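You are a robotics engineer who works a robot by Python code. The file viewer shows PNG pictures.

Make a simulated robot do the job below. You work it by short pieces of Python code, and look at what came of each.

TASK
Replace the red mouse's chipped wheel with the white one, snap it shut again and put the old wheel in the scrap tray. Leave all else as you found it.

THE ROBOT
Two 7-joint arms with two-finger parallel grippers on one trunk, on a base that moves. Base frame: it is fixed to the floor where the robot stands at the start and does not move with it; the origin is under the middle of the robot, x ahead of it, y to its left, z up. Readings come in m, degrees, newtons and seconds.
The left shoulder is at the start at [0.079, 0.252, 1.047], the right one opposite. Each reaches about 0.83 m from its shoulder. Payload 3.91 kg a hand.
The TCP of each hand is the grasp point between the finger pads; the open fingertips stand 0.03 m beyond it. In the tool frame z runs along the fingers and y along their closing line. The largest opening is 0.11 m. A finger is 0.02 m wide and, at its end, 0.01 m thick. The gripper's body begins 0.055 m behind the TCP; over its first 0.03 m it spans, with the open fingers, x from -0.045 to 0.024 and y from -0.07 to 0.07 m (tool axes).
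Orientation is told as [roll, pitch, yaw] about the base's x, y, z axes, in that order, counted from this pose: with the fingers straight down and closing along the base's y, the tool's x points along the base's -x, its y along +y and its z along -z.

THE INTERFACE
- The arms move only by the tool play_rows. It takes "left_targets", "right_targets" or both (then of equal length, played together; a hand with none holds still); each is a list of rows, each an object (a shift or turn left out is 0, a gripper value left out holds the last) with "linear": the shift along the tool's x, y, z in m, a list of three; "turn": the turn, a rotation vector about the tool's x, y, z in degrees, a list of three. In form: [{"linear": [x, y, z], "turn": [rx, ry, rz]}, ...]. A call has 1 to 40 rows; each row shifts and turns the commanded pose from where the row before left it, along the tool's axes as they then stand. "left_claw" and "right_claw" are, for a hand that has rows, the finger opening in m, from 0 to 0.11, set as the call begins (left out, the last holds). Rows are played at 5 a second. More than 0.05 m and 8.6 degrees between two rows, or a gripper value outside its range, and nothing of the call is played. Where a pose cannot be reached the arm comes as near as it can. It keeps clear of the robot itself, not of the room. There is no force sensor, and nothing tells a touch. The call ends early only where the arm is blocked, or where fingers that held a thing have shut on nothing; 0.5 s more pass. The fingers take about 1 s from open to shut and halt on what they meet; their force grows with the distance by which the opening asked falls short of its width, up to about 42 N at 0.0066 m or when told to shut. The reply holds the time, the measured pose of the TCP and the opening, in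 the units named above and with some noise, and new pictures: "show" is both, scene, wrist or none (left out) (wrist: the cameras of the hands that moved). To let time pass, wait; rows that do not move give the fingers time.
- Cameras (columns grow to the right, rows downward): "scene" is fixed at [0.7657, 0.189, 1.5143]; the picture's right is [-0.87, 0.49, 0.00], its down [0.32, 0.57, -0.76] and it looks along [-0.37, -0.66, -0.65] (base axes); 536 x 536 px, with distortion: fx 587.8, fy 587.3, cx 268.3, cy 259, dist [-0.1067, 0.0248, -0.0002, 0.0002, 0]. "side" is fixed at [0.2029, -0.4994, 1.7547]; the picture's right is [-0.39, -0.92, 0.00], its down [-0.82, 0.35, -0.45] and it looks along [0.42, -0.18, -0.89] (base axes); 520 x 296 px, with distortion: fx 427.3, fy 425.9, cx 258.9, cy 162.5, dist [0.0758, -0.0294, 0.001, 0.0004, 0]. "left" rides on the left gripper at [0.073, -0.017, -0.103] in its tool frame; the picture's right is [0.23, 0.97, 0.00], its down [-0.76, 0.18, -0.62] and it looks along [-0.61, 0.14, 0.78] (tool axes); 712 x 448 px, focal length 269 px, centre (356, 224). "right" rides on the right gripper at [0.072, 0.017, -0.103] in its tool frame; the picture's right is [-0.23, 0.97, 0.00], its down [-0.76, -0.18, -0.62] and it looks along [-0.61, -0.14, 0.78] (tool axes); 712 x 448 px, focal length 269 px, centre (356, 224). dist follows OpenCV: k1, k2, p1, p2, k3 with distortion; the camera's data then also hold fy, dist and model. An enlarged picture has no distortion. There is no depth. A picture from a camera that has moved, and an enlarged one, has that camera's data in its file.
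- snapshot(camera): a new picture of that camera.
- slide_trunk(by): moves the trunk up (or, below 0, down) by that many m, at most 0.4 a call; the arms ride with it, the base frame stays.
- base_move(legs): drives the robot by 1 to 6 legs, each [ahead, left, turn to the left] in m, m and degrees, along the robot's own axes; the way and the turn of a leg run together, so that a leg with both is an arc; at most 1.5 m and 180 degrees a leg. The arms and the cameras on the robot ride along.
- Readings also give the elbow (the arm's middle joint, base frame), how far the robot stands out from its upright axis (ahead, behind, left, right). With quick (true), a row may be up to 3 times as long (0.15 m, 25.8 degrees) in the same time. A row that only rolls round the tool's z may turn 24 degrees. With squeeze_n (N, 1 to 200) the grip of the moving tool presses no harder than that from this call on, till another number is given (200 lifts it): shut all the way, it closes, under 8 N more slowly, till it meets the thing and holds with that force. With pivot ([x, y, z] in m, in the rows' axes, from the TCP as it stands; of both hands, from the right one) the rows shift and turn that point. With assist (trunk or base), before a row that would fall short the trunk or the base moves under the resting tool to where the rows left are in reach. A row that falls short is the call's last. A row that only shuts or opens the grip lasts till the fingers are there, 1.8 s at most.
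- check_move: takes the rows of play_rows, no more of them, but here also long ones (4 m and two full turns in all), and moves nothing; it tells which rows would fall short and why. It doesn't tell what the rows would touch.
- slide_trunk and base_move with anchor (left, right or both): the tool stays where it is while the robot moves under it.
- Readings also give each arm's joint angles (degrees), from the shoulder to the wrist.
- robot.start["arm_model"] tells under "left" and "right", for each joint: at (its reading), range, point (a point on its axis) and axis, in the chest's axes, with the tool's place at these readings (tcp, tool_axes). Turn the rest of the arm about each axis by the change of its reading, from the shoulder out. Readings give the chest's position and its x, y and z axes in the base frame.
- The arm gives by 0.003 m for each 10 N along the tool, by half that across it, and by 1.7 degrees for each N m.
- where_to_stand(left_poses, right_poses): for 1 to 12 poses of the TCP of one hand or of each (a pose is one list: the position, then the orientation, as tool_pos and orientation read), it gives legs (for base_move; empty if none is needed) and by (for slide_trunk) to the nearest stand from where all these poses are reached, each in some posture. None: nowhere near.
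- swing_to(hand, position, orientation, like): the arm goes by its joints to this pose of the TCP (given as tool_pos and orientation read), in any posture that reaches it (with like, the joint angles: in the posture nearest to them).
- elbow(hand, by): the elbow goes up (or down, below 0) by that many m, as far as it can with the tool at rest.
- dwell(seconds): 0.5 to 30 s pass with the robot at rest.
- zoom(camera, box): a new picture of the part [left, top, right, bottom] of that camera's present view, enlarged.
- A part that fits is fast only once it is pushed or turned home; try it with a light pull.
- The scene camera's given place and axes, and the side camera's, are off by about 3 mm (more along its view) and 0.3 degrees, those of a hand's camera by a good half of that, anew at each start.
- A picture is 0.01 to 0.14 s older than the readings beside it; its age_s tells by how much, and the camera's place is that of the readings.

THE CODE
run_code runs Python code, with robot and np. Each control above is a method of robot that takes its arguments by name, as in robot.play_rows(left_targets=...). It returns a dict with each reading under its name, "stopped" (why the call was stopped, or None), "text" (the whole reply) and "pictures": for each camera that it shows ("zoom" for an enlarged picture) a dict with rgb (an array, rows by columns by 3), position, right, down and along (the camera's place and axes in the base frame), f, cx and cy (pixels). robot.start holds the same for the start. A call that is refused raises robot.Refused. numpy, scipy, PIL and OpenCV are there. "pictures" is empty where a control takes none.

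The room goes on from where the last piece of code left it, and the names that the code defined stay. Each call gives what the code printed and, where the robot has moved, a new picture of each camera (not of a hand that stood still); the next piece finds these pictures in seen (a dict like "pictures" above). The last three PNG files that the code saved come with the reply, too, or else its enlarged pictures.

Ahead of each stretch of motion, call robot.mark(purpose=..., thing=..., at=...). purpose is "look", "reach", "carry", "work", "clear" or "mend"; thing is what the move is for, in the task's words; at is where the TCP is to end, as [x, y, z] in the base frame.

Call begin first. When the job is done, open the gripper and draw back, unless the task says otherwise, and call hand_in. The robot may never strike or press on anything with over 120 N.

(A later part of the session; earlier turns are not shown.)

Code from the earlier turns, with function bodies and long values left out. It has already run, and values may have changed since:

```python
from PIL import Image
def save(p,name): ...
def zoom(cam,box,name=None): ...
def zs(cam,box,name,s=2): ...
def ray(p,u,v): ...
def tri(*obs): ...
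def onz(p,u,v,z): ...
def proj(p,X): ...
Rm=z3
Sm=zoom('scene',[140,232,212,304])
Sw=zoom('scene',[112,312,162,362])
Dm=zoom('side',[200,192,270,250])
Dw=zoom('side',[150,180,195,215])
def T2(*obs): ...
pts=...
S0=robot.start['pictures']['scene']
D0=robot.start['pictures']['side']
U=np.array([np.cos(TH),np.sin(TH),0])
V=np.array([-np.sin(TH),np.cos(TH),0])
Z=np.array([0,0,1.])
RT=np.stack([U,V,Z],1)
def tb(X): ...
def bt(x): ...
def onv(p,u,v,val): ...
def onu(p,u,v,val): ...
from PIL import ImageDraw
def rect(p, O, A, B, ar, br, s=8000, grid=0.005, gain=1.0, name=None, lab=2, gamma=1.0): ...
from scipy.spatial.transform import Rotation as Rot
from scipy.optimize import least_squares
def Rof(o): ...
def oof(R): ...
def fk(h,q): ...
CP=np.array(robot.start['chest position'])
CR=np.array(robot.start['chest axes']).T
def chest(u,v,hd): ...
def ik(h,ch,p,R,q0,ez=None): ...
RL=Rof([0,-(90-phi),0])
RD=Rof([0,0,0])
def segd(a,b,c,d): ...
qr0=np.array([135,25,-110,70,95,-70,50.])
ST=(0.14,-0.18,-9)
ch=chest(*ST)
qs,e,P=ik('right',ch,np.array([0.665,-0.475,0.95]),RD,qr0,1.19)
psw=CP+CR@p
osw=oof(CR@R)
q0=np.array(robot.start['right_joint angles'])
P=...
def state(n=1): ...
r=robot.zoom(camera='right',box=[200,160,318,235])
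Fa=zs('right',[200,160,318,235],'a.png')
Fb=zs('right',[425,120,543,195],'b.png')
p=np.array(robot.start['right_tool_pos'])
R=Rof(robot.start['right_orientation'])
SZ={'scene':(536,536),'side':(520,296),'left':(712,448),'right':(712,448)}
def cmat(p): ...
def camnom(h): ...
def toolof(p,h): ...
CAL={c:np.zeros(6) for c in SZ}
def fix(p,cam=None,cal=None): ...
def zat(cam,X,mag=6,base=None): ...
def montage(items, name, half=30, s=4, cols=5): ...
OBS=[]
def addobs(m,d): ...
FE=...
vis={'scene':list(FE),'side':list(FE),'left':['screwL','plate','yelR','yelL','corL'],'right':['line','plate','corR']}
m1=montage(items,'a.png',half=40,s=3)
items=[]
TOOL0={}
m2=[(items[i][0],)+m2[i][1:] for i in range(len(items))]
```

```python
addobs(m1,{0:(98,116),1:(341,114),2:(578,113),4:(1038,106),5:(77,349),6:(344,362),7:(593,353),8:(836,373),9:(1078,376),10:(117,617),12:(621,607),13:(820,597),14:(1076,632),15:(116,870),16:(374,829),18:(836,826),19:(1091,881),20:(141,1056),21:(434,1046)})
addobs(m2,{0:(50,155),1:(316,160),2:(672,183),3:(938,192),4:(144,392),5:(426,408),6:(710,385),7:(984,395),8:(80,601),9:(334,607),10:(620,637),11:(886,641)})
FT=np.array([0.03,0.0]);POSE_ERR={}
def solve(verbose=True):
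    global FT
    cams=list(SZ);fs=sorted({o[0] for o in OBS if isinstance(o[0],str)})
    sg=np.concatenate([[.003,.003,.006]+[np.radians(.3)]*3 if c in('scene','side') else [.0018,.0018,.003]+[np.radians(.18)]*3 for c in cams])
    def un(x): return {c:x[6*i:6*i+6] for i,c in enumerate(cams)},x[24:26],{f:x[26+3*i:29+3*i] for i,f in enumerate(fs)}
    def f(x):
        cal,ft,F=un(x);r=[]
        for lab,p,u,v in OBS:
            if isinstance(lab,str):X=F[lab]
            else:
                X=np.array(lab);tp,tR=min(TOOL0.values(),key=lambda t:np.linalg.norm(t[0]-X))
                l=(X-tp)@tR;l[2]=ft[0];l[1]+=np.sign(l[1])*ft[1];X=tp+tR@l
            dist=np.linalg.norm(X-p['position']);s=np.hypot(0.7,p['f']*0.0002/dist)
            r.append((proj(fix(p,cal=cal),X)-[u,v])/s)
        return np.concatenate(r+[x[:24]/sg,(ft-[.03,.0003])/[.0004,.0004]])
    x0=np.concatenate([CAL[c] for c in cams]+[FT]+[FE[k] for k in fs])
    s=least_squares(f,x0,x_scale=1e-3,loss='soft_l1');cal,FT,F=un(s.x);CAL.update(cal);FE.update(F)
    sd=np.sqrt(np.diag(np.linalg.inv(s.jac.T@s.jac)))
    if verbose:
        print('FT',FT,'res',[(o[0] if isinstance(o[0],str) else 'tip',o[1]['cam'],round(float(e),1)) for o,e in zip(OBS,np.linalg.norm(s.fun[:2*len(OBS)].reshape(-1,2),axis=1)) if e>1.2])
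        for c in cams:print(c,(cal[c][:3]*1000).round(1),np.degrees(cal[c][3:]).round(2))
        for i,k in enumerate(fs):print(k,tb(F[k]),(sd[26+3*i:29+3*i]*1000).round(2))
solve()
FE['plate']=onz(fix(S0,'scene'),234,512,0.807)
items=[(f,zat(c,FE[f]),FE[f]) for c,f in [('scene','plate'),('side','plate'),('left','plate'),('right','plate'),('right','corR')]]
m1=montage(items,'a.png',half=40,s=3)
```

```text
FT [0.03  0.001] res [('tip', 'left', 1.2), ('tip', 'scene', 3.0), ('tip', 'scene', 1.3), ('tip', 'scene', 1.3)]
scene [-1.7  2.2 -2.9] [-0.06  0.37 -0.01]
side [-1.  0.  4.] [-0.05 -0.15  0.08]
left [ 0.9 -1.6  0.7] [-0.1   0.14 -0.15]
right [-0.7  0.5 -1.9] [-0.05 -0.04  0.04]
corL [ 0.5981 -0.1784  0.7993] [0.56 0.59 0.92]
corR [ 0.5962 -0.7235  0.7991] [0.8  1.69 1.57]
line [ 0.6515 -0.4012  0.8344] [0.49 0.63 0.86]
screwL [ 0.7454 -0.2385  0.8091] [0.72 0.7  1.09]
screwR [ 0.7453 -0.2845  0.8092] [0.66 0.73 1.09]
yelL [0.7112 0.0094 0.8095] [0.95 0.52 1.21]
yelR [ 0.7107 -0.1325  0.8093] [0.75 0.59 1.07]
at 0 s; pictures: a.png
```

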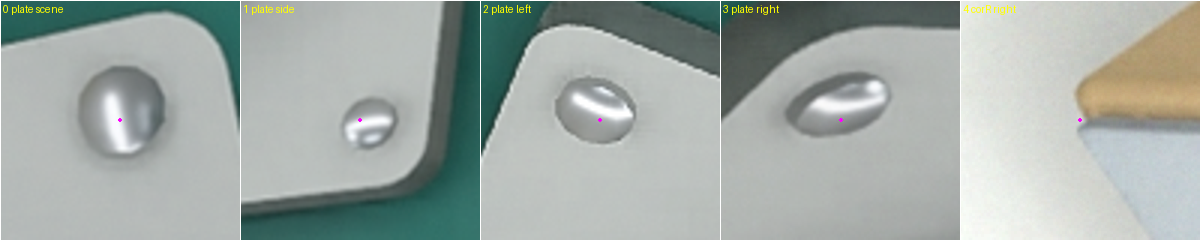

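```python
addobs(m1,{0:(122,111),1:(369,123),2:(596,110),3:(841,105),4:(1081,131)})
solve()
robot.mark(purpose='reach',thing='red mouse',at=[float(x) for x in bt([0.665,-0.475,0.95])])
r=robot.swing_to(hand='right',position=[0.5647,-0.2092,0.95],orientation=[0,0,9],like=[float(x) for x in qs])
print(r['text'])
```

```text
FT [0.0299 0.0009] res [('tip', 'left', 1.3), ('tip', 'left', 1.3), ('tip', 'right', 1.5), ('tip', 'scene', 3.3), ('tip', 'scene', 1.4)]
scene [-1.1  2.6 -2.7] [-0.04  0.34 -0.01]
side [-0.1 -0.3  4.2] [-0.06 -0.2   0.06]
left [ 1.  -1.5  0.9] [-0.08  0.12 -0.16]
right [-0.6  0.4 -1.7] [-0.06 -0.07  0.1 ]
corL [ 0.5981 -0.1784  0.7992] [0.49 0.5  0.83]
corR [ 0.5964 -0.7234  0.7994] [0.56 1.35 1.13]
line [ 0.6516 -0.4013  0.8343] [0.44 0.47 0.8 ]
plate [0.6472 0.0605 0.8065] [0.7  0.41 0.99]
screwL [ 0.7453 -0.2385  0.8091] [0.59 0.62 0.96]
screwR [ 0.7452 -0.2845  0.8092] [0.56 0.64 0.97]
yelL [0.7111 0.0094 0.8095] [0.74 0.46 1.02]
yelR [ 0.7106 -0.1325  0.8093] [0.61 0.52 0.94]
t: 7.0
left_tool_pos: [0.432, -0.0177, 1.0238]
left_orientation: [-0.1, 0.1, 0.0]
left_gripper_width: 0.1101
left_joint angles: [126.4, 5.9, -64.5, 95.8, -83.6, 115.3, -88.0]
left_elbow: [0.4104, 0.2606, 1.0794]
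right_tool_pos: [0.5651, -0.2112, 0.9505]
right_orientation: [0.3, 0.2, 9.1]
right_gripper_width: 0.1103
right_joint angles: [153.7, 33.6, -119.8, 89.6, 115.9, -79.5, 37.8]
right_elbow: [0.3373, -0.4172, 1.1843]
trunk travel left (down, up): [-0.309, 0.205]
robot x, y, heading: [0.002, 0.002, -0.2]
stands out: [0.618, 0.314, 0.323, 0.495]
chest position: [0.0619, 0.0004, 1.0585]
chest axes: [[0.8376, 0.0, -0.5463], [0.0, 1.0, 0.0001], [0.5463, -0.0001, 0.8376]]
at 7 s; pictures: scene, right, side
```

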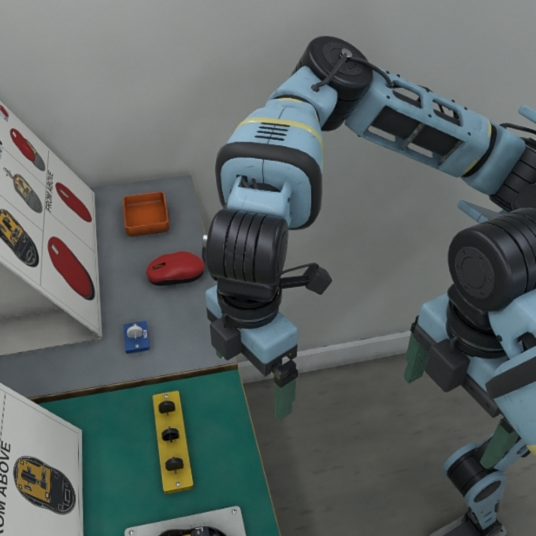

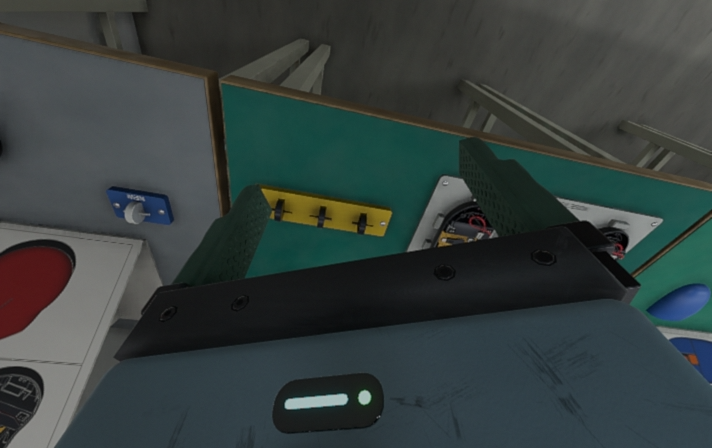

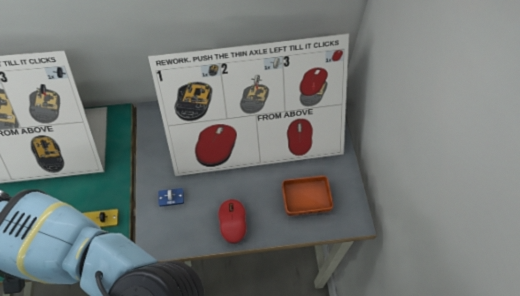

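```python
tp,tR=toolof(seen['right'],'right');print(tp,oof(tR))
p,R,P=fk('right',r['right_joint angles']);print(CP+CR@p,oof(CR@R))
for i in range(2):
    tp,tR=toolof(robot.snapshot(camera='right')['pictures']['right'],'right');print(tp,oof(tR))
TOOL0['r2']=(tp,tR)
tl,tlR=toolof(robot.snapshot(camera='left')['pictures']['left'],'left');print(tl,oof(tlR))
items=[(f,zat('right',FE[f]),FE[f]) for f in ['screwL','screwR','yelL','plate','corL']]
z=zat('scene',tp+tR@[0,-.055,.03])
m1=montage(items,'a.png',half=50,s=2)
def big(p,name,s=2,gamma=1.0,gain=1.0):
    a=np.clip(255*(p['rgb']/255.*gain)**gamma,0,255).astype(np.uint8)
    im=Image.fromarray(a);im=im.resize((im.width*s,im.height*s),Image.BICUBIC);im.save(name);return im
Rw0=zat('right',(FE['screwL']+FE['screwR'])/2);big(Rw0,'b.png',gamma=.8);
```

```text
[ 0.5636 -0.2093  0.9499] [0.2566 0.2158 9.0545]
[ 0.5644 -0.2091  0.9503] [0.2811 0.0925 9.1041]
[ 0.5636 -0.2093  0.9499] [0.2566 0.2158 9.0545]
[ 0.5636 -0.2093  0.9499] [0.2566 0.2158 9.0545]
[ 0.4316 -0.0177  1.0244] [-0.0426  0.0325 -0.0138]
at 7 s; pictures: a.png, b.png
```

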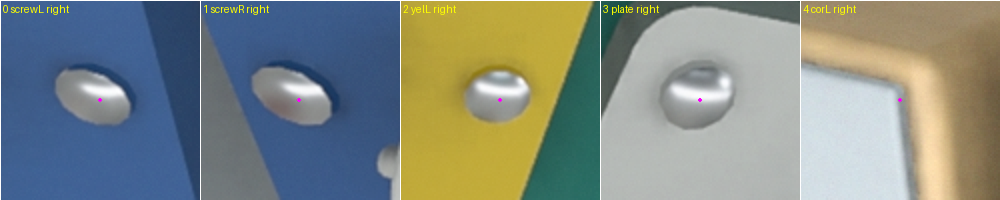

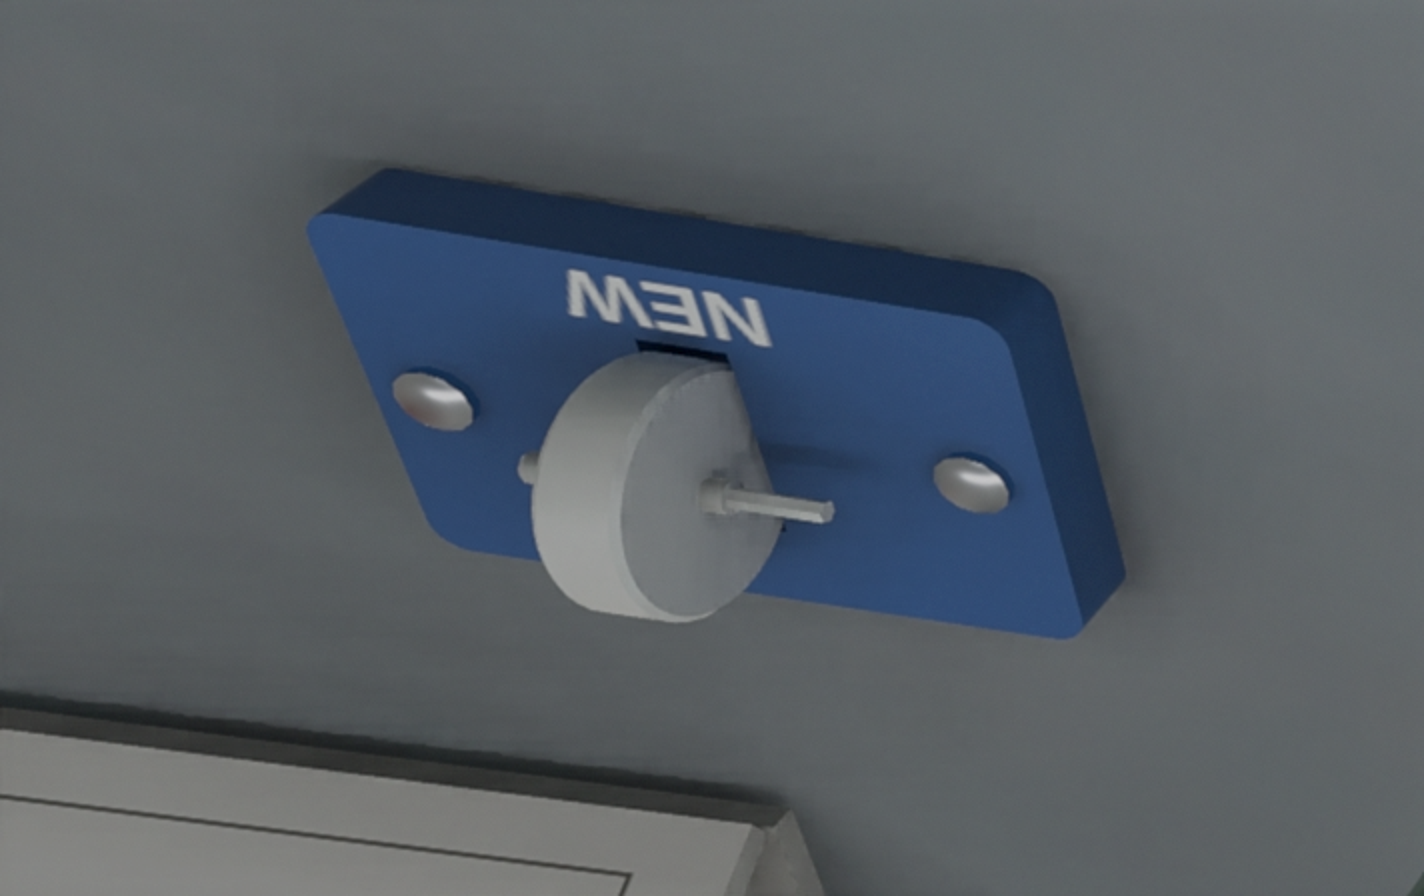

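```python
addobs(m1,{0:(93,96),1:(291,93),2:(497,95),3:(697,95),4:(895,91)})
solve()
robot.mark(purpose='reach',thing='red mouse',at=[float(x) for x in bt([0.665,-0.475,0.95])])
r=robot.base_move(legs=[[0.130,-0.187,-25]])
print(r['text'])
def tool(h):
    p,R=toolof(robot.snapshot(camera=h)['pictures'][h],h);return tb(p),RT.T@R
def rep(r):
    print('stopped',r['stopped'],'t',r['t'])
    for h in('left','right'):
        p,R=tool(h);print(h,p,oof(R).round(2),'w',r[h+'_gripper_width'],'read',tb(r[h+'_tool_pos']),'q',r[h+'_joint angles'],'elb',tb(r[h+'_elbow']).round(3))
rep(r)
```

```text
FT [0.0299 0.0008] res [('tip', 'left', 1.5), ('tip', 'left', 1.4), ('tip', 'right', 1.2), ('tip', 'right', 1.4), ('tip', 'scene', 3.1), ('tip', 'scene', 1.3), ('tip', 'scene', 1.3)]
scene [-0.5  3.2 -1.8] [-0.    0.31  0.01]
side [ 0.4 -0.2  5.9] [-0.09 -0.25  0.05]
left [ 1.1 -1.4  1.4] [-0.    0.06 -0.15]
right [-0.6  0.4 -1.3] [-0.08 -0.07  0.06]
corL [ 0.5978 -0.1785  0.7992] [0.34 0.35 0.77]
corR [ 0.5962 -0.7224  0.8001] [0.47 0.97 0.9 ]
line [ 0.6513 -0.4012  0.8345] [0.41 0.36 0.73]
plate [0.647  0.0601 0.8062] [0.45 0.25 0.89]
screwL [ 0.7449 -0.2387  0.8092] [0.43 0.46 0.83]
screwR [ 0.7448 -0.2847  0.8092] [0.42 0.51 0.83]
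yelL [0.7107 0.0091 0.8093] [0.49 0.25 0.89]
yelR [ 0.7103 -0.1327  0.8092] [0.43 0.37 0.83]
t: 9.4
left_tool_pos: [0.4704, -0.4042, 1.0231]
left_orientation: [-0.1, 0.0, -25.0]
left_gripper_width: 0.1101
left_joint angles: [126.4, 5.9, -64.5, 95.8, -83.6, 115.3, -88.0]
left_elbow: [0.5704, -0.1494, 1.0782]
right_tool_pos: [0.5102, -0.6347, 0.9503]
right_orientation: [0.1, 0.1, -15.9]
right_gripper_width: 0.1103
right_joint angles: [153.7, 33.5, -119.8, 89.7, 115.8, -79.5, 37.9]
right_elbow: [0.2187, -0.7265, 1.1825]
trunk travel left (down, up): [-0.309, 0.205]
robot x, y, heading: [0.0868, -0.2082, -25.0]
stands out: [0.617, 0.315, 0.324, 0.493]
chest position: [0.1436, -0.2335, 1.0581]
chest axes: [[0.7598, -0.3535, -0.5457], [0.4213, 0.9069, -0.0009], [0.4953, -0.2292, 0.838]]
stopped None t 9.4
left [ 0.5648 -0.2597  1.0243] [-0.06  0.12 -8.87] w 0.1101 read [ 0.5636 -0.2589  1.0231] q [126.4, 5.9, -64.5, 95.8, -83.6, 115.3, -88.0] elb [0.589 0.014 1.078]
right [ 0.6661 -0.4692  0.9508] [0.01 0.13 0.13] w 0.1103 read [ 0.6654 -0.4695  0.9503] q [153.7, 33.5, -119.8, 89.7, 115.8, -79.5, 37.9] elb [ 0.41  -0.638  1.182]
at 9 s; pictures: scene, right, left, side
```

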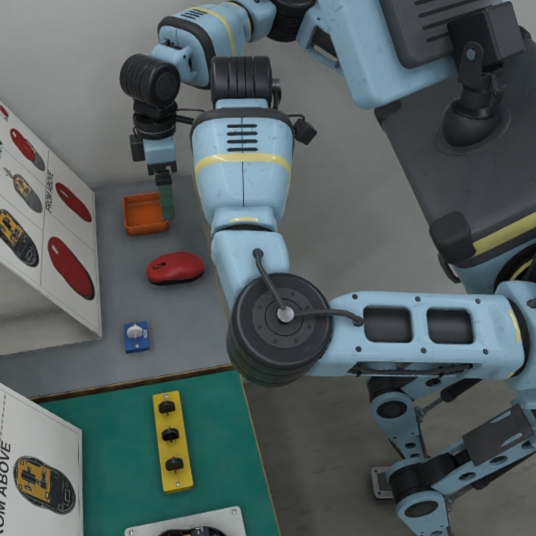

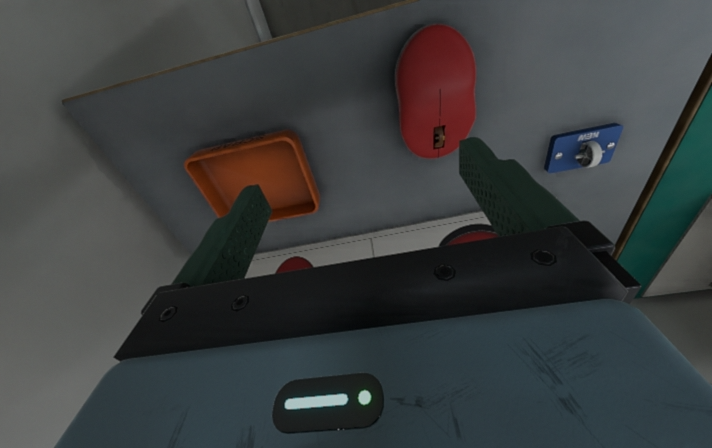

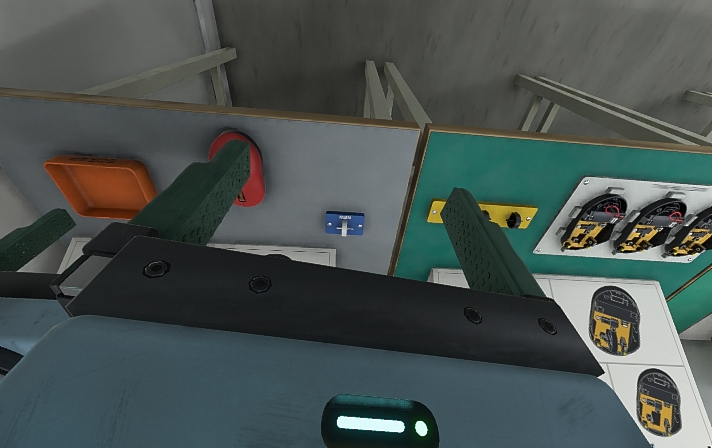

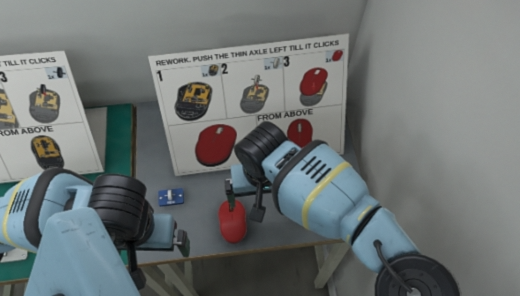

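```python
for k,n in [('slot FL','FL'),('slot FR','FR'),('slot BL','BL'),('slot BR','BR')]:
    FE[n]=pts[k][0]+FE['line']-pts['line end'][0]
lst=[('right',f) for f in ['screwL','screwR','corR','line','FL','FR','BL','BR']]+[('left',f) for f in ['screwL','screwR','corL','yelR','yelL','plate']]+[('scene',f) for f in ['FL','FR','BL','BR']]
items=[(f,zat(c,FE[f]),FE[f]) for c,f in lst]
m1=montage(items,'a.png',half=40,s=3)
Rm1=zat('right',bt([0.655,-0.401,0.82]),3);big(Rm1,'b.png',gamma=.7)
Ln=zoom('left',[540,190,658,264]);Ln['cam']='left';big(Ln,'c.png',gamma=.7);
```

```text
at 9 s; pictures: a.png, b.png, c.png
```

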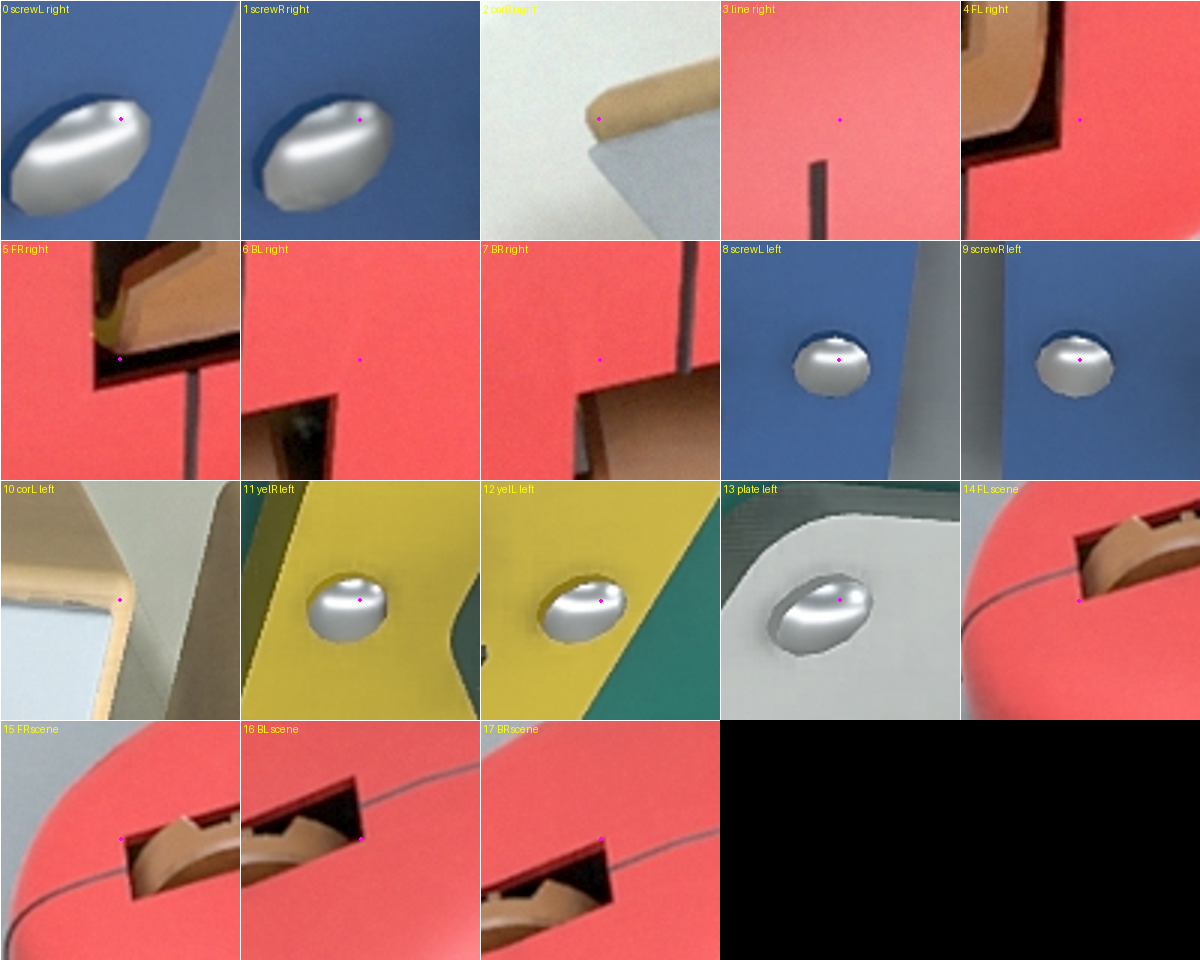

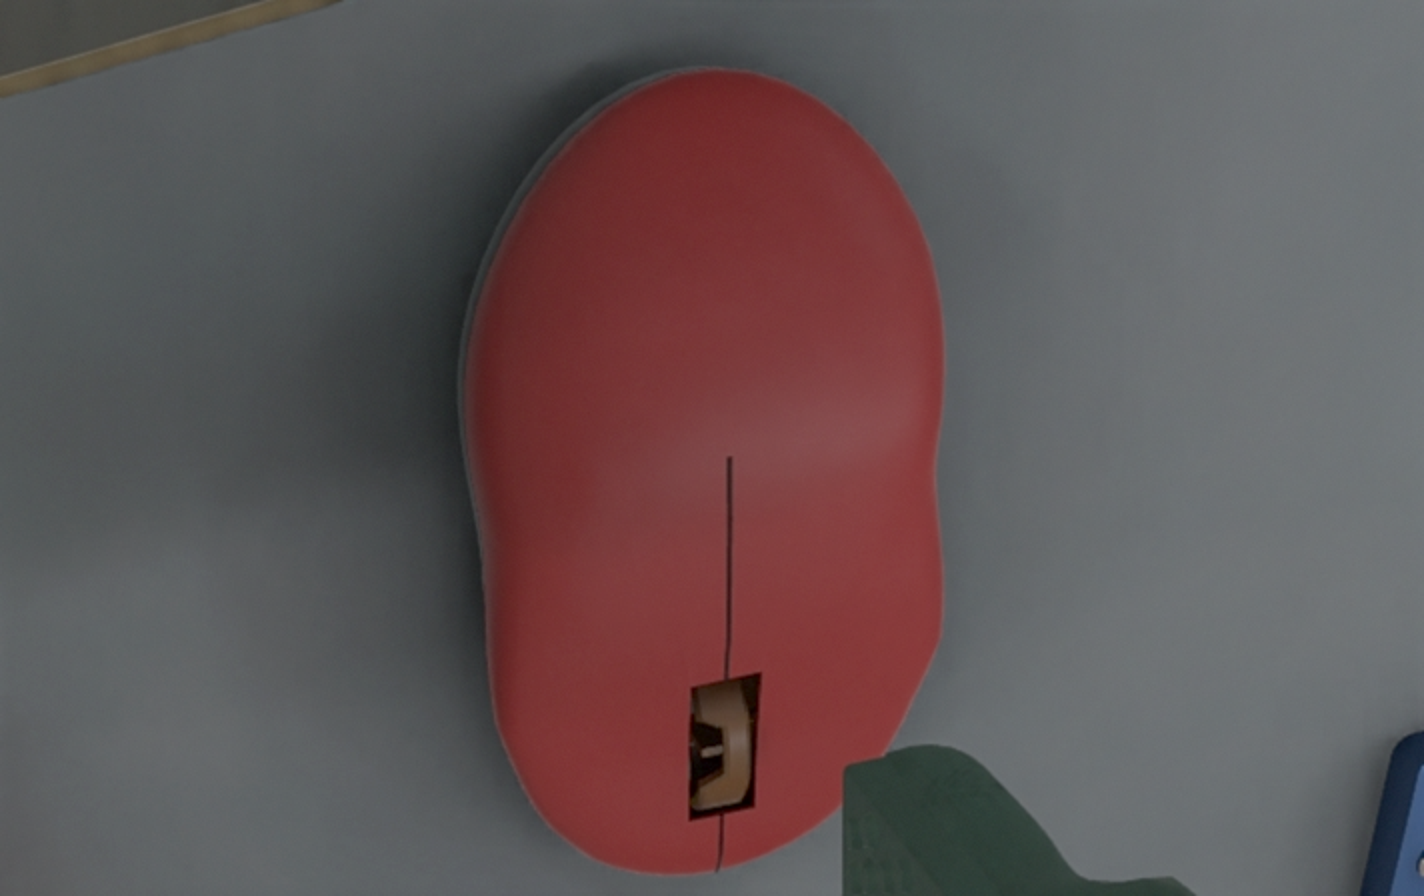

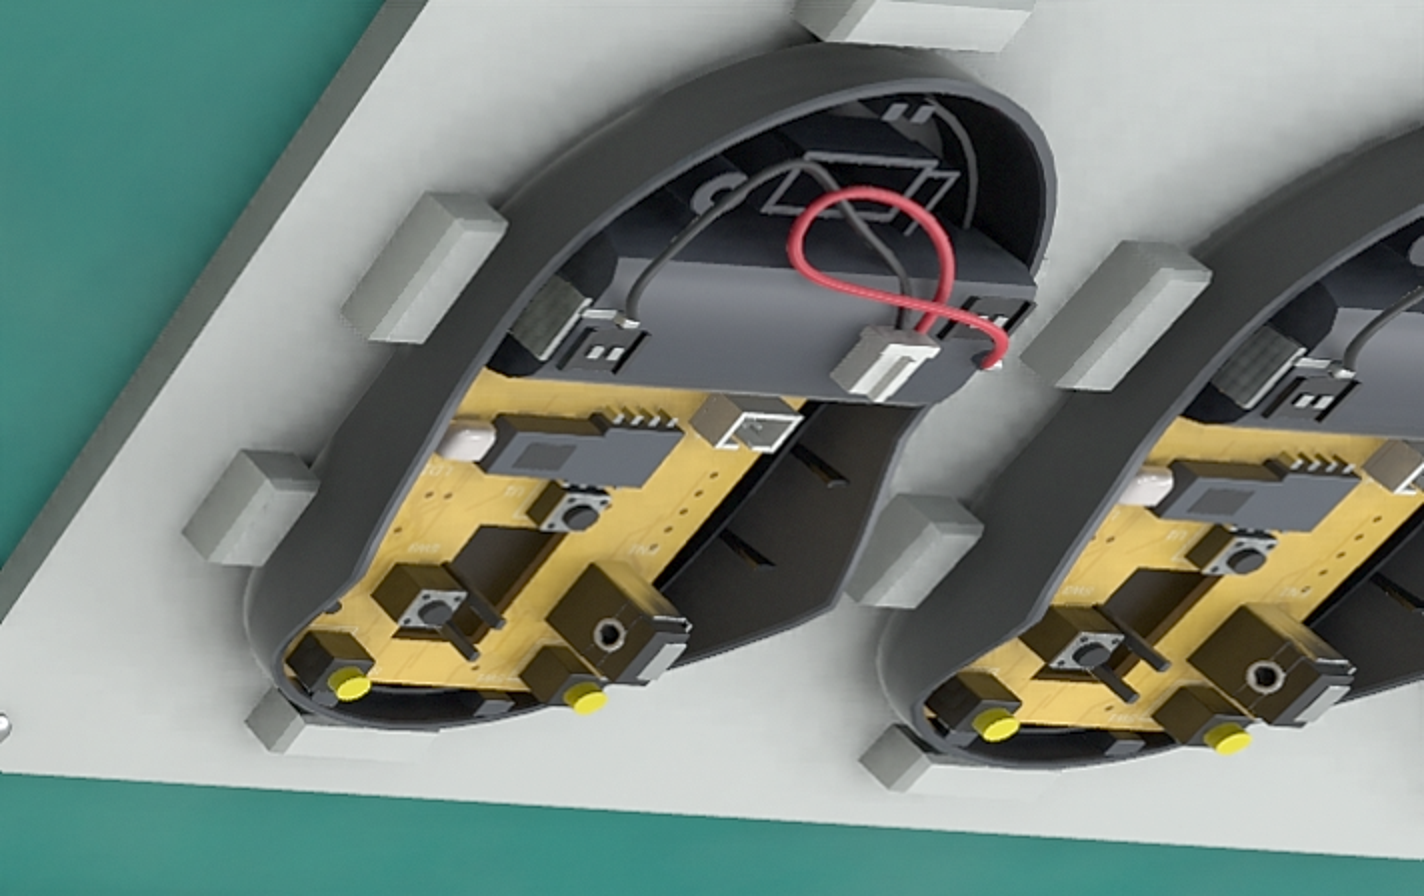

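```python
NPRE=len(OBS)
addobs(m1,{0:(80,158),1:(327,156),2:(592,152),3:(818,161),4:(1062,149),5:(94,390),6:(338,394),7:(578,395),8:(832,367),9:(1075,366),10:(109,614),11:(347,610),12:(585,612),13:(820,614),14:(1083,601),15:(123,839),16:(364,840),17:(604,840)})
Dm['cam']='side';Dw['cam']='side';Sm['cam']='scene';Sw['cam']='scene';Rm['cam']='right'
for n,uv in {'FL':(457,117),'FR':(498,113),'BL':(464,201),'BR':(507,196)}.items():OBS.append((n,Dm,uv[0]/2,uv[1]/2))
def key(p): return (p['cam'],)+tuple(np.round(p['position'],4))
def moved(q,R,t):
    q=dict(q);q['position']=R@q['position']+t
    for k in('right','down','along'):q[k]=R@q[k]
    return q
def solve(verbose=True,sb=0.002):
    global FT,VE,BE
    cams=list(SZ);fs=sorted({o[0] for o in OBS if isinstance(o[0],str)})
    ks=sorted({key(o[1]) for o in OBS if o[1]['cam'] in('left','right')})
    sg=np.concatenate([[.003,.003,.006]+[np.radians(.3)]*3 if c in('scene','side') else [.0018,.0018,.003]+[np.radians(.18)]*3 for c in cams])
    n0=29+3*len(fs)
    def un(x): return {c:x[6*i:6*i+6] for i,c in enumerate(cams)},x[24:26],x[26:29],{f:x[29+3*i:32+3*i] for i,f in enumerate(fs)},{k:x[n0+3*i:n0+3*i+3] for i,k in enumerate(ks)}
    def f(x):
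        cal,ft,be,F,E=un(x);r=[];Rb=Rot.from_euler('z',be[2]).as_matrix();tb_=np.array([be[0],be[1],0])
        for i,(lab,p,u,v) in enumerate(OBS):
            q=fix(p,cal=cal);hand=p['cam'] in('left','right')
            if isinstance(lab,str):
                X=F[lab]
                if hand:
                    q['position']=q['position']+E[key(p)]
                    if i<NPRE:q=moved(q,Rb,tb_)
            else:
                X=np.array(lab);tp,tR=min(TOOL0.values(),key=lambda t:np.linalg.norm(t[0]-X))
                l=(X-tp)@tR;l[2]=ft[0];l[1]+=np.sign(l[1])*ft[1];X=tp+tR@l
                if not hand and i<NPRE:X=Rb@X+tb_
            dist=np.linalg.norm(X-p['position']);s=np.hypot(0.7,p['f']*(0.0002 if hand or isinstance(lab,str) else 0.0005)/dist)
            r.append((proj(q,X)-[u,v])/s)
        return np.concatenate(r+[x[:24]/sg,(ft-[.03,.0003])/[.0004,.0004],be/[sb,sb,sb*1.7],x[n0:]/0.0003])
    x0=np.concatenate([CAL[c] for c in cams]+[FT,np.zeros(3)]+[FE[k] for k in fs]+[np.zeros(3*len(ks))])
    s=least_squares(f,x0,x_scale=1e-3,loss='soft_l1');cal,FT,BE,F,VE=un(s.x);CAL.update(cal);FE.update(F)
    sd=np.sqrt(np.diag(np.linalg.inv(s.jac.T@s.jac)))
    if verbose:
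        print('cost',s.cost,'FT',FT,'base',BE,'res',[(o[0] if isinstance(o[0],str) else 'tip',o[1]['cam'],round(float(e),1)) for o,e in zip(OBS,np.linalg.norm(s.fun[:2*len(OBS)].reshape(-1,2),axis=1)) if e>1.2])
        for c in cams:print(c,(cal[c][:3]*1000).round(1),np.degrees(cal[c][3:]).round(2))
        for i,k in enumerate(fs):print(k,tb(F[k]),(sd[29+3*i:32+3*i]*1000).round(2))
        print([(k[0],(v*1000).round(1)) for k,v in VE.items()])
solve()
rect(fix(Sm),-0.3718*V,U,Z,(0.73,0.60),(0.79,0.86),name='a.png',gamma=0.6)
A=rect(fix(Dm),0.815*Z,V,U,(-0.36,-0.445),(0.595,0.73),gamma=0.7);B=rect(fix(Rm1),0.815*Z,V,U,(-0.36,-0.445),(0.595,0.73),gamma=0.6)
def hcat(ims,name):
    I=Image.new('RGB',(sum(i.width for i in ims),max(i.height for i in ims)));x=0
    for i in ims:I.paste(i,(x,0));x+=i.width
    I.save(name)
hcat([A,B],'b.png')
```

```text
cost 15.514261527321985 FT [0.0299 0.0008] base [ 0.0014 -0.0006 -0.0011] res [('tip', 'left', 1.4), ('tip', 'left', 1.5), ('tip', 'right', 1.3), ('tip', 'scene', 1.8)]
scene [-2.2  2.8 -1.8] [-0.    0.33  0.06]
side [ 0.  -0.3  5.6] [-0.02 -0.18  0.09]
left [ 1.1 -1.5  1.1] [-0.07  0.07 -0.16]
right [-0.6  0.4 -1.5] [-0.07 -0.05  0.05]
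BL [ 0.6827 -0.397   0.829 ] [0.43 0.47 0.79]
BR [ 0.6826 -0.4068  0.8289] [0.43 0.47 0.8 ]
FL [ 0.7053 -0.3971  0.8232] [0.45 0.47 0.81]
FR [ 0.7053 -0.4069  0.8229] [0.45 0.48 0.81]
corL [ 0.5993 -0.1792  0.7992] [0.45 0.47 0.77]
corR [ 0.5972 -0.7234  0.8001] [0.51 0.85 0.94]
line [ 0.6524 -0.4019  0.8347] [0.41 0.45 0.76]
plate [0.6486 0.0594 0.8064] [0.63 0.6  0.86]
screwL [ 0.7464 -0.2396  0.8092] [0.5  0.49 0.79]
screwR [ 0.7462 -0.2856  0.8092] [0.48 0.48 0.79]
yelL [0.7123 0.0083 0.8096] [0.63 0.57 0.87]
yelR [ 0.7118 -0.1335  0.8093] [0.53 0.51 0.82]
[('left', array([-0. , -0. , -0.2])), ('left', array([ 0. , -0.3,  0.1])), ('right', array([ 0. , -0.1,  0.1])), ('right', array([-0.1,  0.3, -0.2])), ('right', array([0.2, 0.1, 0.1]))]
at 9 s; pictures: a.png, b.png
```

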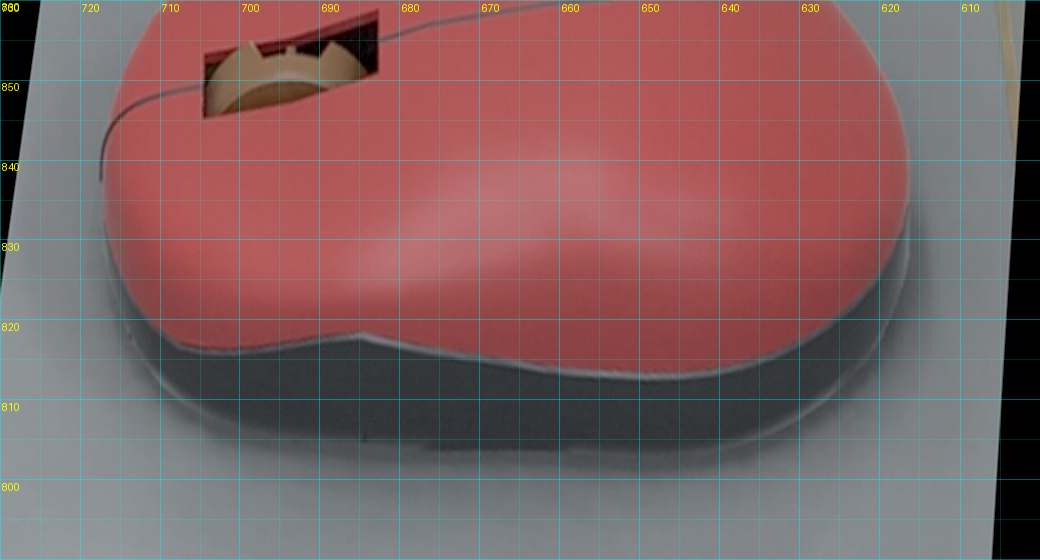

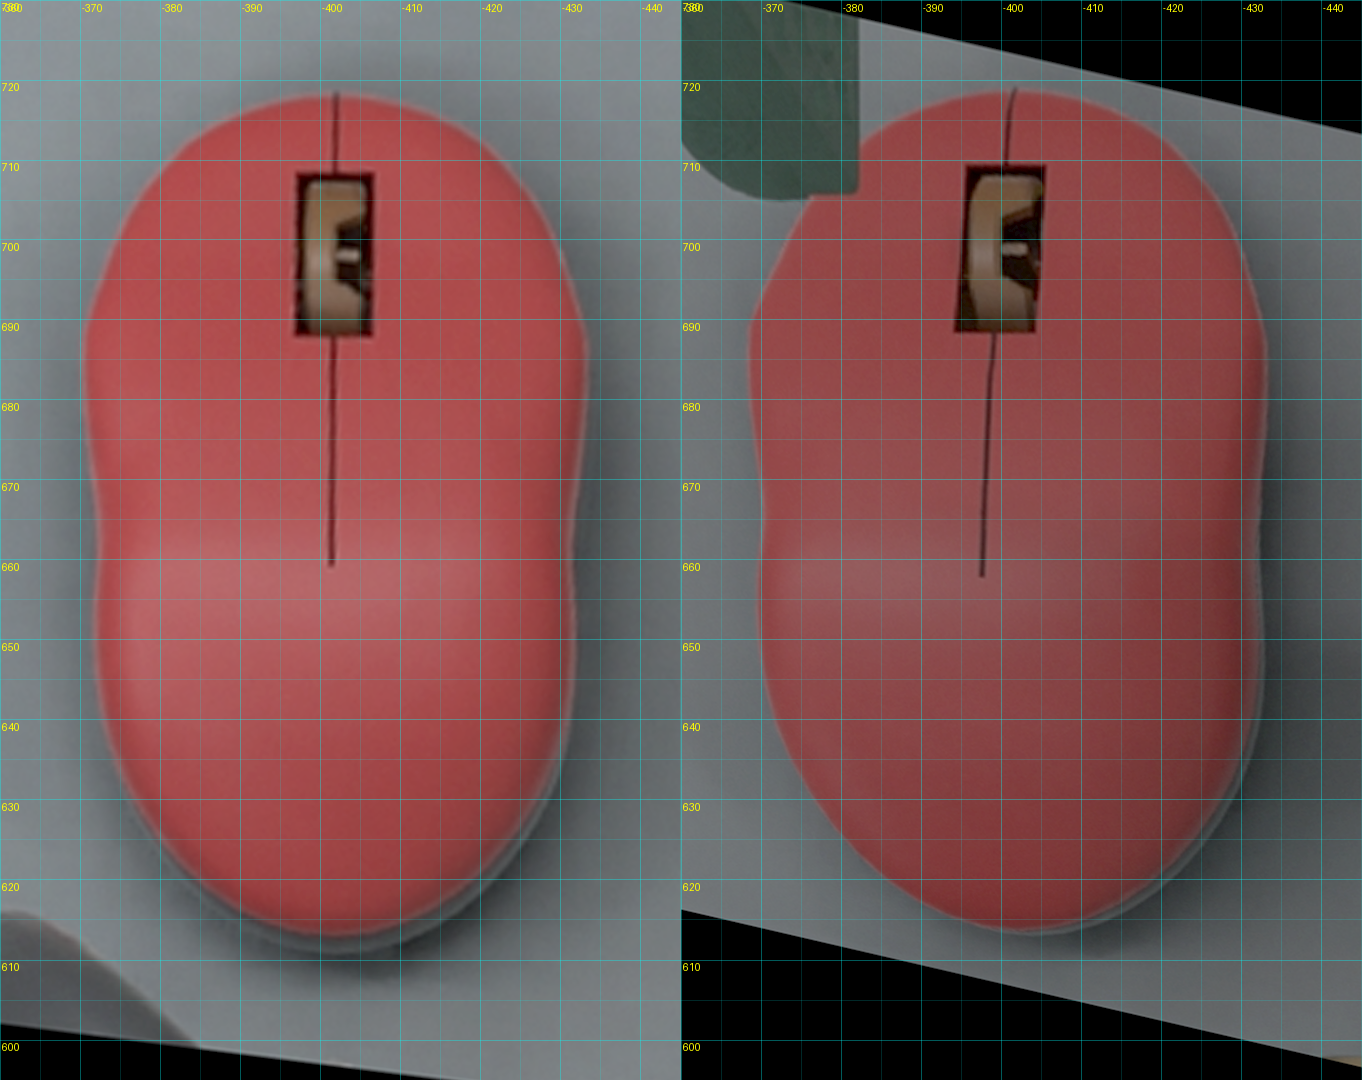

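```python
from scipy.spatial.transform import Slerp
def path(p0,R0,wps,R1,n,t0=0,t1=1,rr=(0,1),round_=0.02):
    P=[np.array(p0,float)]+[np.array(w,float) for w in wps]
    Q=[P[0]]
    for i in range(1,len(P)-1):
        a,b,c=P[i-1:i+2];r1=min(round_,np.linalg.norm(a-b)*.45,np.linalg.norm(c-b)*.45)
        A=b+(a-b)/np.linalg.norm(a-b)*r1;C=b+(c-b)/np.linalg.norm(c-b)*r1
        Q+=[(1-t)**2*A+2*t*(1-t)*b+t*t*C for t in np.linspace(0,1,9)]
    Q=np.array(Q+[P[-1]]);L=np.r_[0,np.cumsum(np.linalg.norm(np.diff(Q,axis=0),axis=1))]+np.arange(len(Q))*1e-9
    t=np.clip((np.arange(n+1)/n-t0)/(t1-t0),0,1);s=t*t*(3-2*t)
    pos=np.stack([np.interp(s*L[-1],L,Q[:,k]) for k in range(3)],1)
    Rs=Slerp([0,1],Rot.from_matrix([R0,R0 if R1 is None else R1]))(np.clip((s-rr[0])/(rr[1]-rr[0]),0,1)).as_matrix()
    return pos,Rs
def rows(pos,Rs):
    return [{'linear':[float(x) for x in Rs[i].T@(pos[i+1]-pos[i])],'turn':[float(x) for x in np.degrees(Rot.from_matrix(Rs[i].T@Rs[i+1]).as_rotvec())]} for i in range(len(pos)-1)]
def plan(h,wps,R1,n,**k):
    p,R=tool(h);return rows(*path(p,R,wps,R1,n,**k))
def planrel(h,ds,n,dR=None,**k):
    p,R=tool(h);return rows(*path(p,R,[p+np.array(d) for d in ds],None if dR is None else Rot.from_euler('xyz',dR,degrees=True).as_matrix()@R,n,**k))
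def mark(pu,th,at): robot.mark(purpose=pu,thing=th,at=[round(float(x),4) for x in bt(at)])
STILL={'linear':[0,0,0],'turn':[0,0,0]}
MV=-0.402
pL=np.array([0.6426,MV,0.809])-0.03*RL[:,2];pLpre=pL-0.025*RL[:,2]
lr=plan('left',[pL-0.07*RL[:,2],pLpre],RL,16,t1=0.9,round_=0.03,rr=(0,0.85))
rr_=plan('right',[[0.663,MV,0.905]],RD,16,t0=0.6)
print(robot.check_move(left_targets=lr,right_targets=rr_)['text'])
```

```text
left hand would fall short: row 10 (row 10: the arm would meet the robot's body; short by 0.023 m and 6.0 degrees; the last pose is in reach with the trunk moved by 0.05 m; with assist the robot looks for a place from which the rows are in reach)
at 9 s; pictures: scene, side
```

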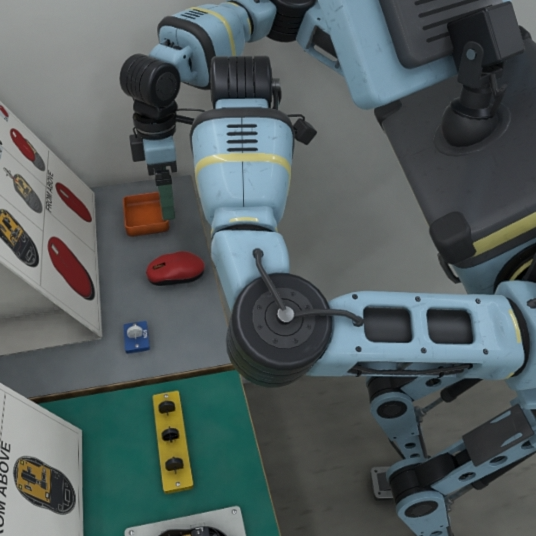

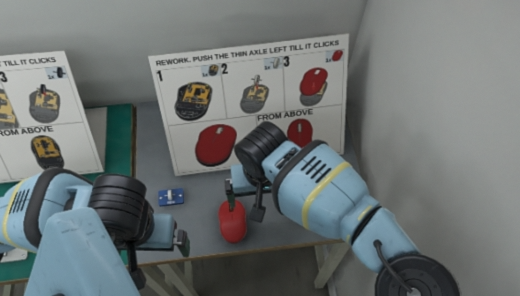

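```python
def ck(**k): return robot.check_move(**k)['text']
def chnow(r): return tb(r['chest position']),RT.T@np.array(r['chest axes']).T
ch=chnow(r);ql=np.array(r['left_joint angles'])
for name,p,R in [('hold',pL,RL),('pre',pLpre,RL),('hold+2cm left',pL+[0,.02,0],RL),('hold+4cm left',pL+[0,.04,0],RL),('hold+6cm left',pL+[0,.06,0],RL),('hold+9cm left',pL+[0,.09,0],RL),('hold+3cm fwd',pL+[.03,0,0],RL),('5 lower',pL+[0,0,-.05],RL),('10 lower',pL+[0,0,-.1],RL),('5 higher',pL+[0,0,.05],RL)]:
    q,e,P=ik('left',ch,p,R,ql)
    print(name,q.round(0),ck(left_targets=plan('left',[p],R,20)))
```

```text
hold [ 120.  -17. -104.   83. -138.   95.  -67.] left hand would fall short: row 18 (row 18: the arm would meet the robot's body; short by 0.009 m and 2.0 degrees; the last pose is in reach with the trunk moved by 0.05 m; with assist the robot looks for a place from which the rows are in reach)
pre [ 122.  -18. -103.   86. -136.   98.  -66.] left hand would fall short: row 17 (row 17: the arm would meet the robot's body; short by 0.009 m and 2.0 degrees; the last pose is in reach with the trunk moved by 0.05 m; with assist the robot looks for a place from which the rows are in reach)
hold+2cm left [ 120.  -14. -104.   88. -139.   97.  -66.] every row is in reach
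hold+4cm left [ 120.  -10. -104.   93. -140.   98.  -65.] every row is in reach
hold+6cm left [ 119.   -7. -103.   97. -141.  100.  -65.] every row is in reach
hold+9cm left [ 119.   -2. -103.  104. -142.  102.  -64.] every row is in reach
hold+3cm fwd [ 120.  -16. -104.   79. -139.   92.  -71.] every row is in reach
5 lower [ 115.  -18. -109.   79. -142.   92.  -65.] left hand would fall short: row 19 (row 19: the arm would meet the robot's body; short by 0.005 m and 1.0 degrees; another posture of the arm reaches the last pose; with assist the robot looks for a place from which the rows are in reach)
10 lower [ 109.  -19. -113.   74. -146.   89.  -64.] left hand would fall short: row 18 (row 18: the arm would meet the robot's body; short by 0.01 m and 1.0 degrees; another posture of the arm reaches the last pose; with assist the robot looks for a place from which the rows are in reach)
5 higher [ 125.  -16. -100.   85. -134.   98.  -70.] left hand would fall short: row 18 (row 18: the arm would meet the robot's body; short by 0.005 m and 1.0 degrees; the last pose is in reach with the trunk moved by 0.05 m; with assist the robot looks for a place from which the rows are in reach)
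at 9 s; pictures: scene, side
```

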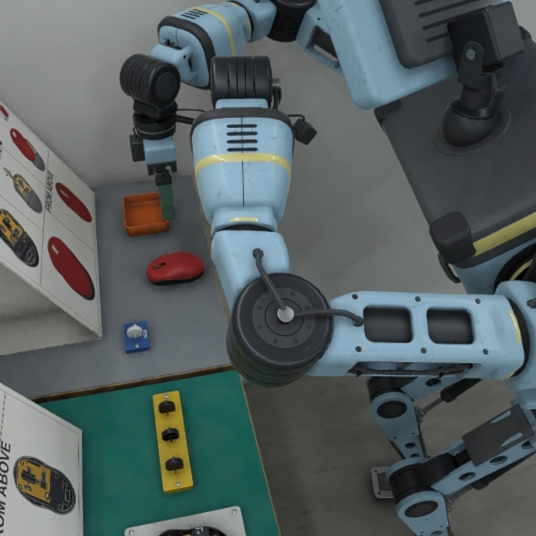

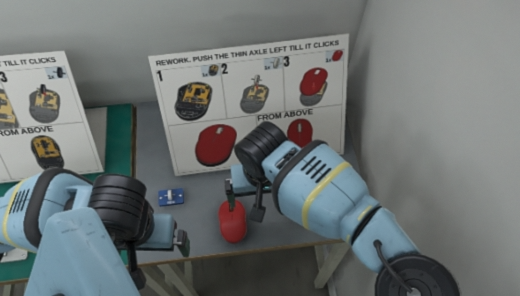

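```python
off=np.array([0,0.03,0])
seq=[[0.663,MV,0.905],[0.663,MV,0.847],[0.663,MV,0.89],[0.663,-0.3,0.89],[0.663,-0.3,0.836],[0.695,MV,0.88],[0.695,MV,0.85],[0.705,-0.57,0.88],[0.705,-0.57,0.85],[0.746,-0.263,0.89],[0.746,-0.263,0.85],[0.695,MV,0.88]]
p,R=tool('right');P=np.array([p]+[np.array(s)+off for s in seq])
print(ck(right_targets=rows(P,[R]*len(P))))
ch2=(ch[0]-off,ch[1]);q=np.array(r['right_joint angles'])
for s in [p-off,p]+seq:
    q,e,PP=ik('right',ch2,np.array(s),RD,q);print(s,q.round(0),round(e,1),PP[3])
print(ck(left_targets=plan('left',[pLpre+off,pL+off],RL,20)))
Wz=zoom('right',[0,0,200,130]);Wz['cam']='right';big(Wz,'a.png',gamma=.6);
```

```text
right hand would fall short: row 4 (row 4: the arm would meet the other arm; short by 0.011 m and 0.0 degrees; another posture of the arm reaches the last pose; with assist the robot looks for a place from which the rows are in reach)
[ 0.6661 -0.4992  0.9508] [ 154.   33. -120.   90.  116.  -80.   38.] 0.0 [ 0.4103 -0.6663  1.1838]
[ 0.6661 -0.4692  0.9508] [ 154.   30. -119.   90.  117.  -79.   42.] 0.0 [ 0.4209 -0.6506  1.1876]
[0.663, -0.402, 0.905] [ 149.   22. -119.   92.  115.  -73.   50.] 0.0 [ 0.452  -0.6125  1.175 ]
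[0.663, -0.402, 0.847] [ 144.   21. -122.   92.  111.  -67.   52.] 0.0 [ 0.4642 -0.6102  1.1482]
[0.663, -0.402, 0.89] [ 148.   22. -120.   92.  114.  -71.   51.] 0.0 [ 0.4551 -0.6124  1.1682]
[0.663, -0.3, 0.89] [ 146.    8. -116.   85.  116.  -71.   58.] 0.0 [ 0.4841 -0.5359  1.1669]
[0.663, -0.3, 0.836] [ 142.    7. -120.   85.  113.  -66.   59.] 0.0 [ 0.4942 -0.5318  1.1401]
[0.695, -0.402, 0.88] [ 145.   19. -120.   83.  114.  -72.   46.] 0.0 [ 0.4694 -0.5953  1.1534]
[0.695, -0.402, 0.85] [ 142.   18. -121.   83.  113.  -69.   47.] 0.0 [ 0.4748 -0.5942  1.139 ]
[0.705, -0.57, 0.88] [ 145.   35. -123.   78.  112.  -75.   26.] 0.0 [ 0.4235 -0.6763  1.1385]
[0.705, -0.57, 0.85] [ 142.   35. -124.   78.  111.  -72.   26.] 0.0 [ 0.428  -0.6762  1.1251]
[0.746, -0.263, 0.89] [ 138.   -7. -115.   52.  119.  -79.   43.] 0.0 [ 0.5053 -0.4516  1.1218]
[0.746, -0.263, 0.85] [ 135.   -7. -117.   52.  118.  -76.   44.] 0.0 [ 0.5093 -0.4512  1.1014]
[0.695, -0.402, 0.88] [ 145.   19. -120.   83.  115.  -72.   46.] 0.0 [ 0.4692 -0.5946  1.1548]
every row is in reach
at 9 s; pictures: scene, side, a.png
```

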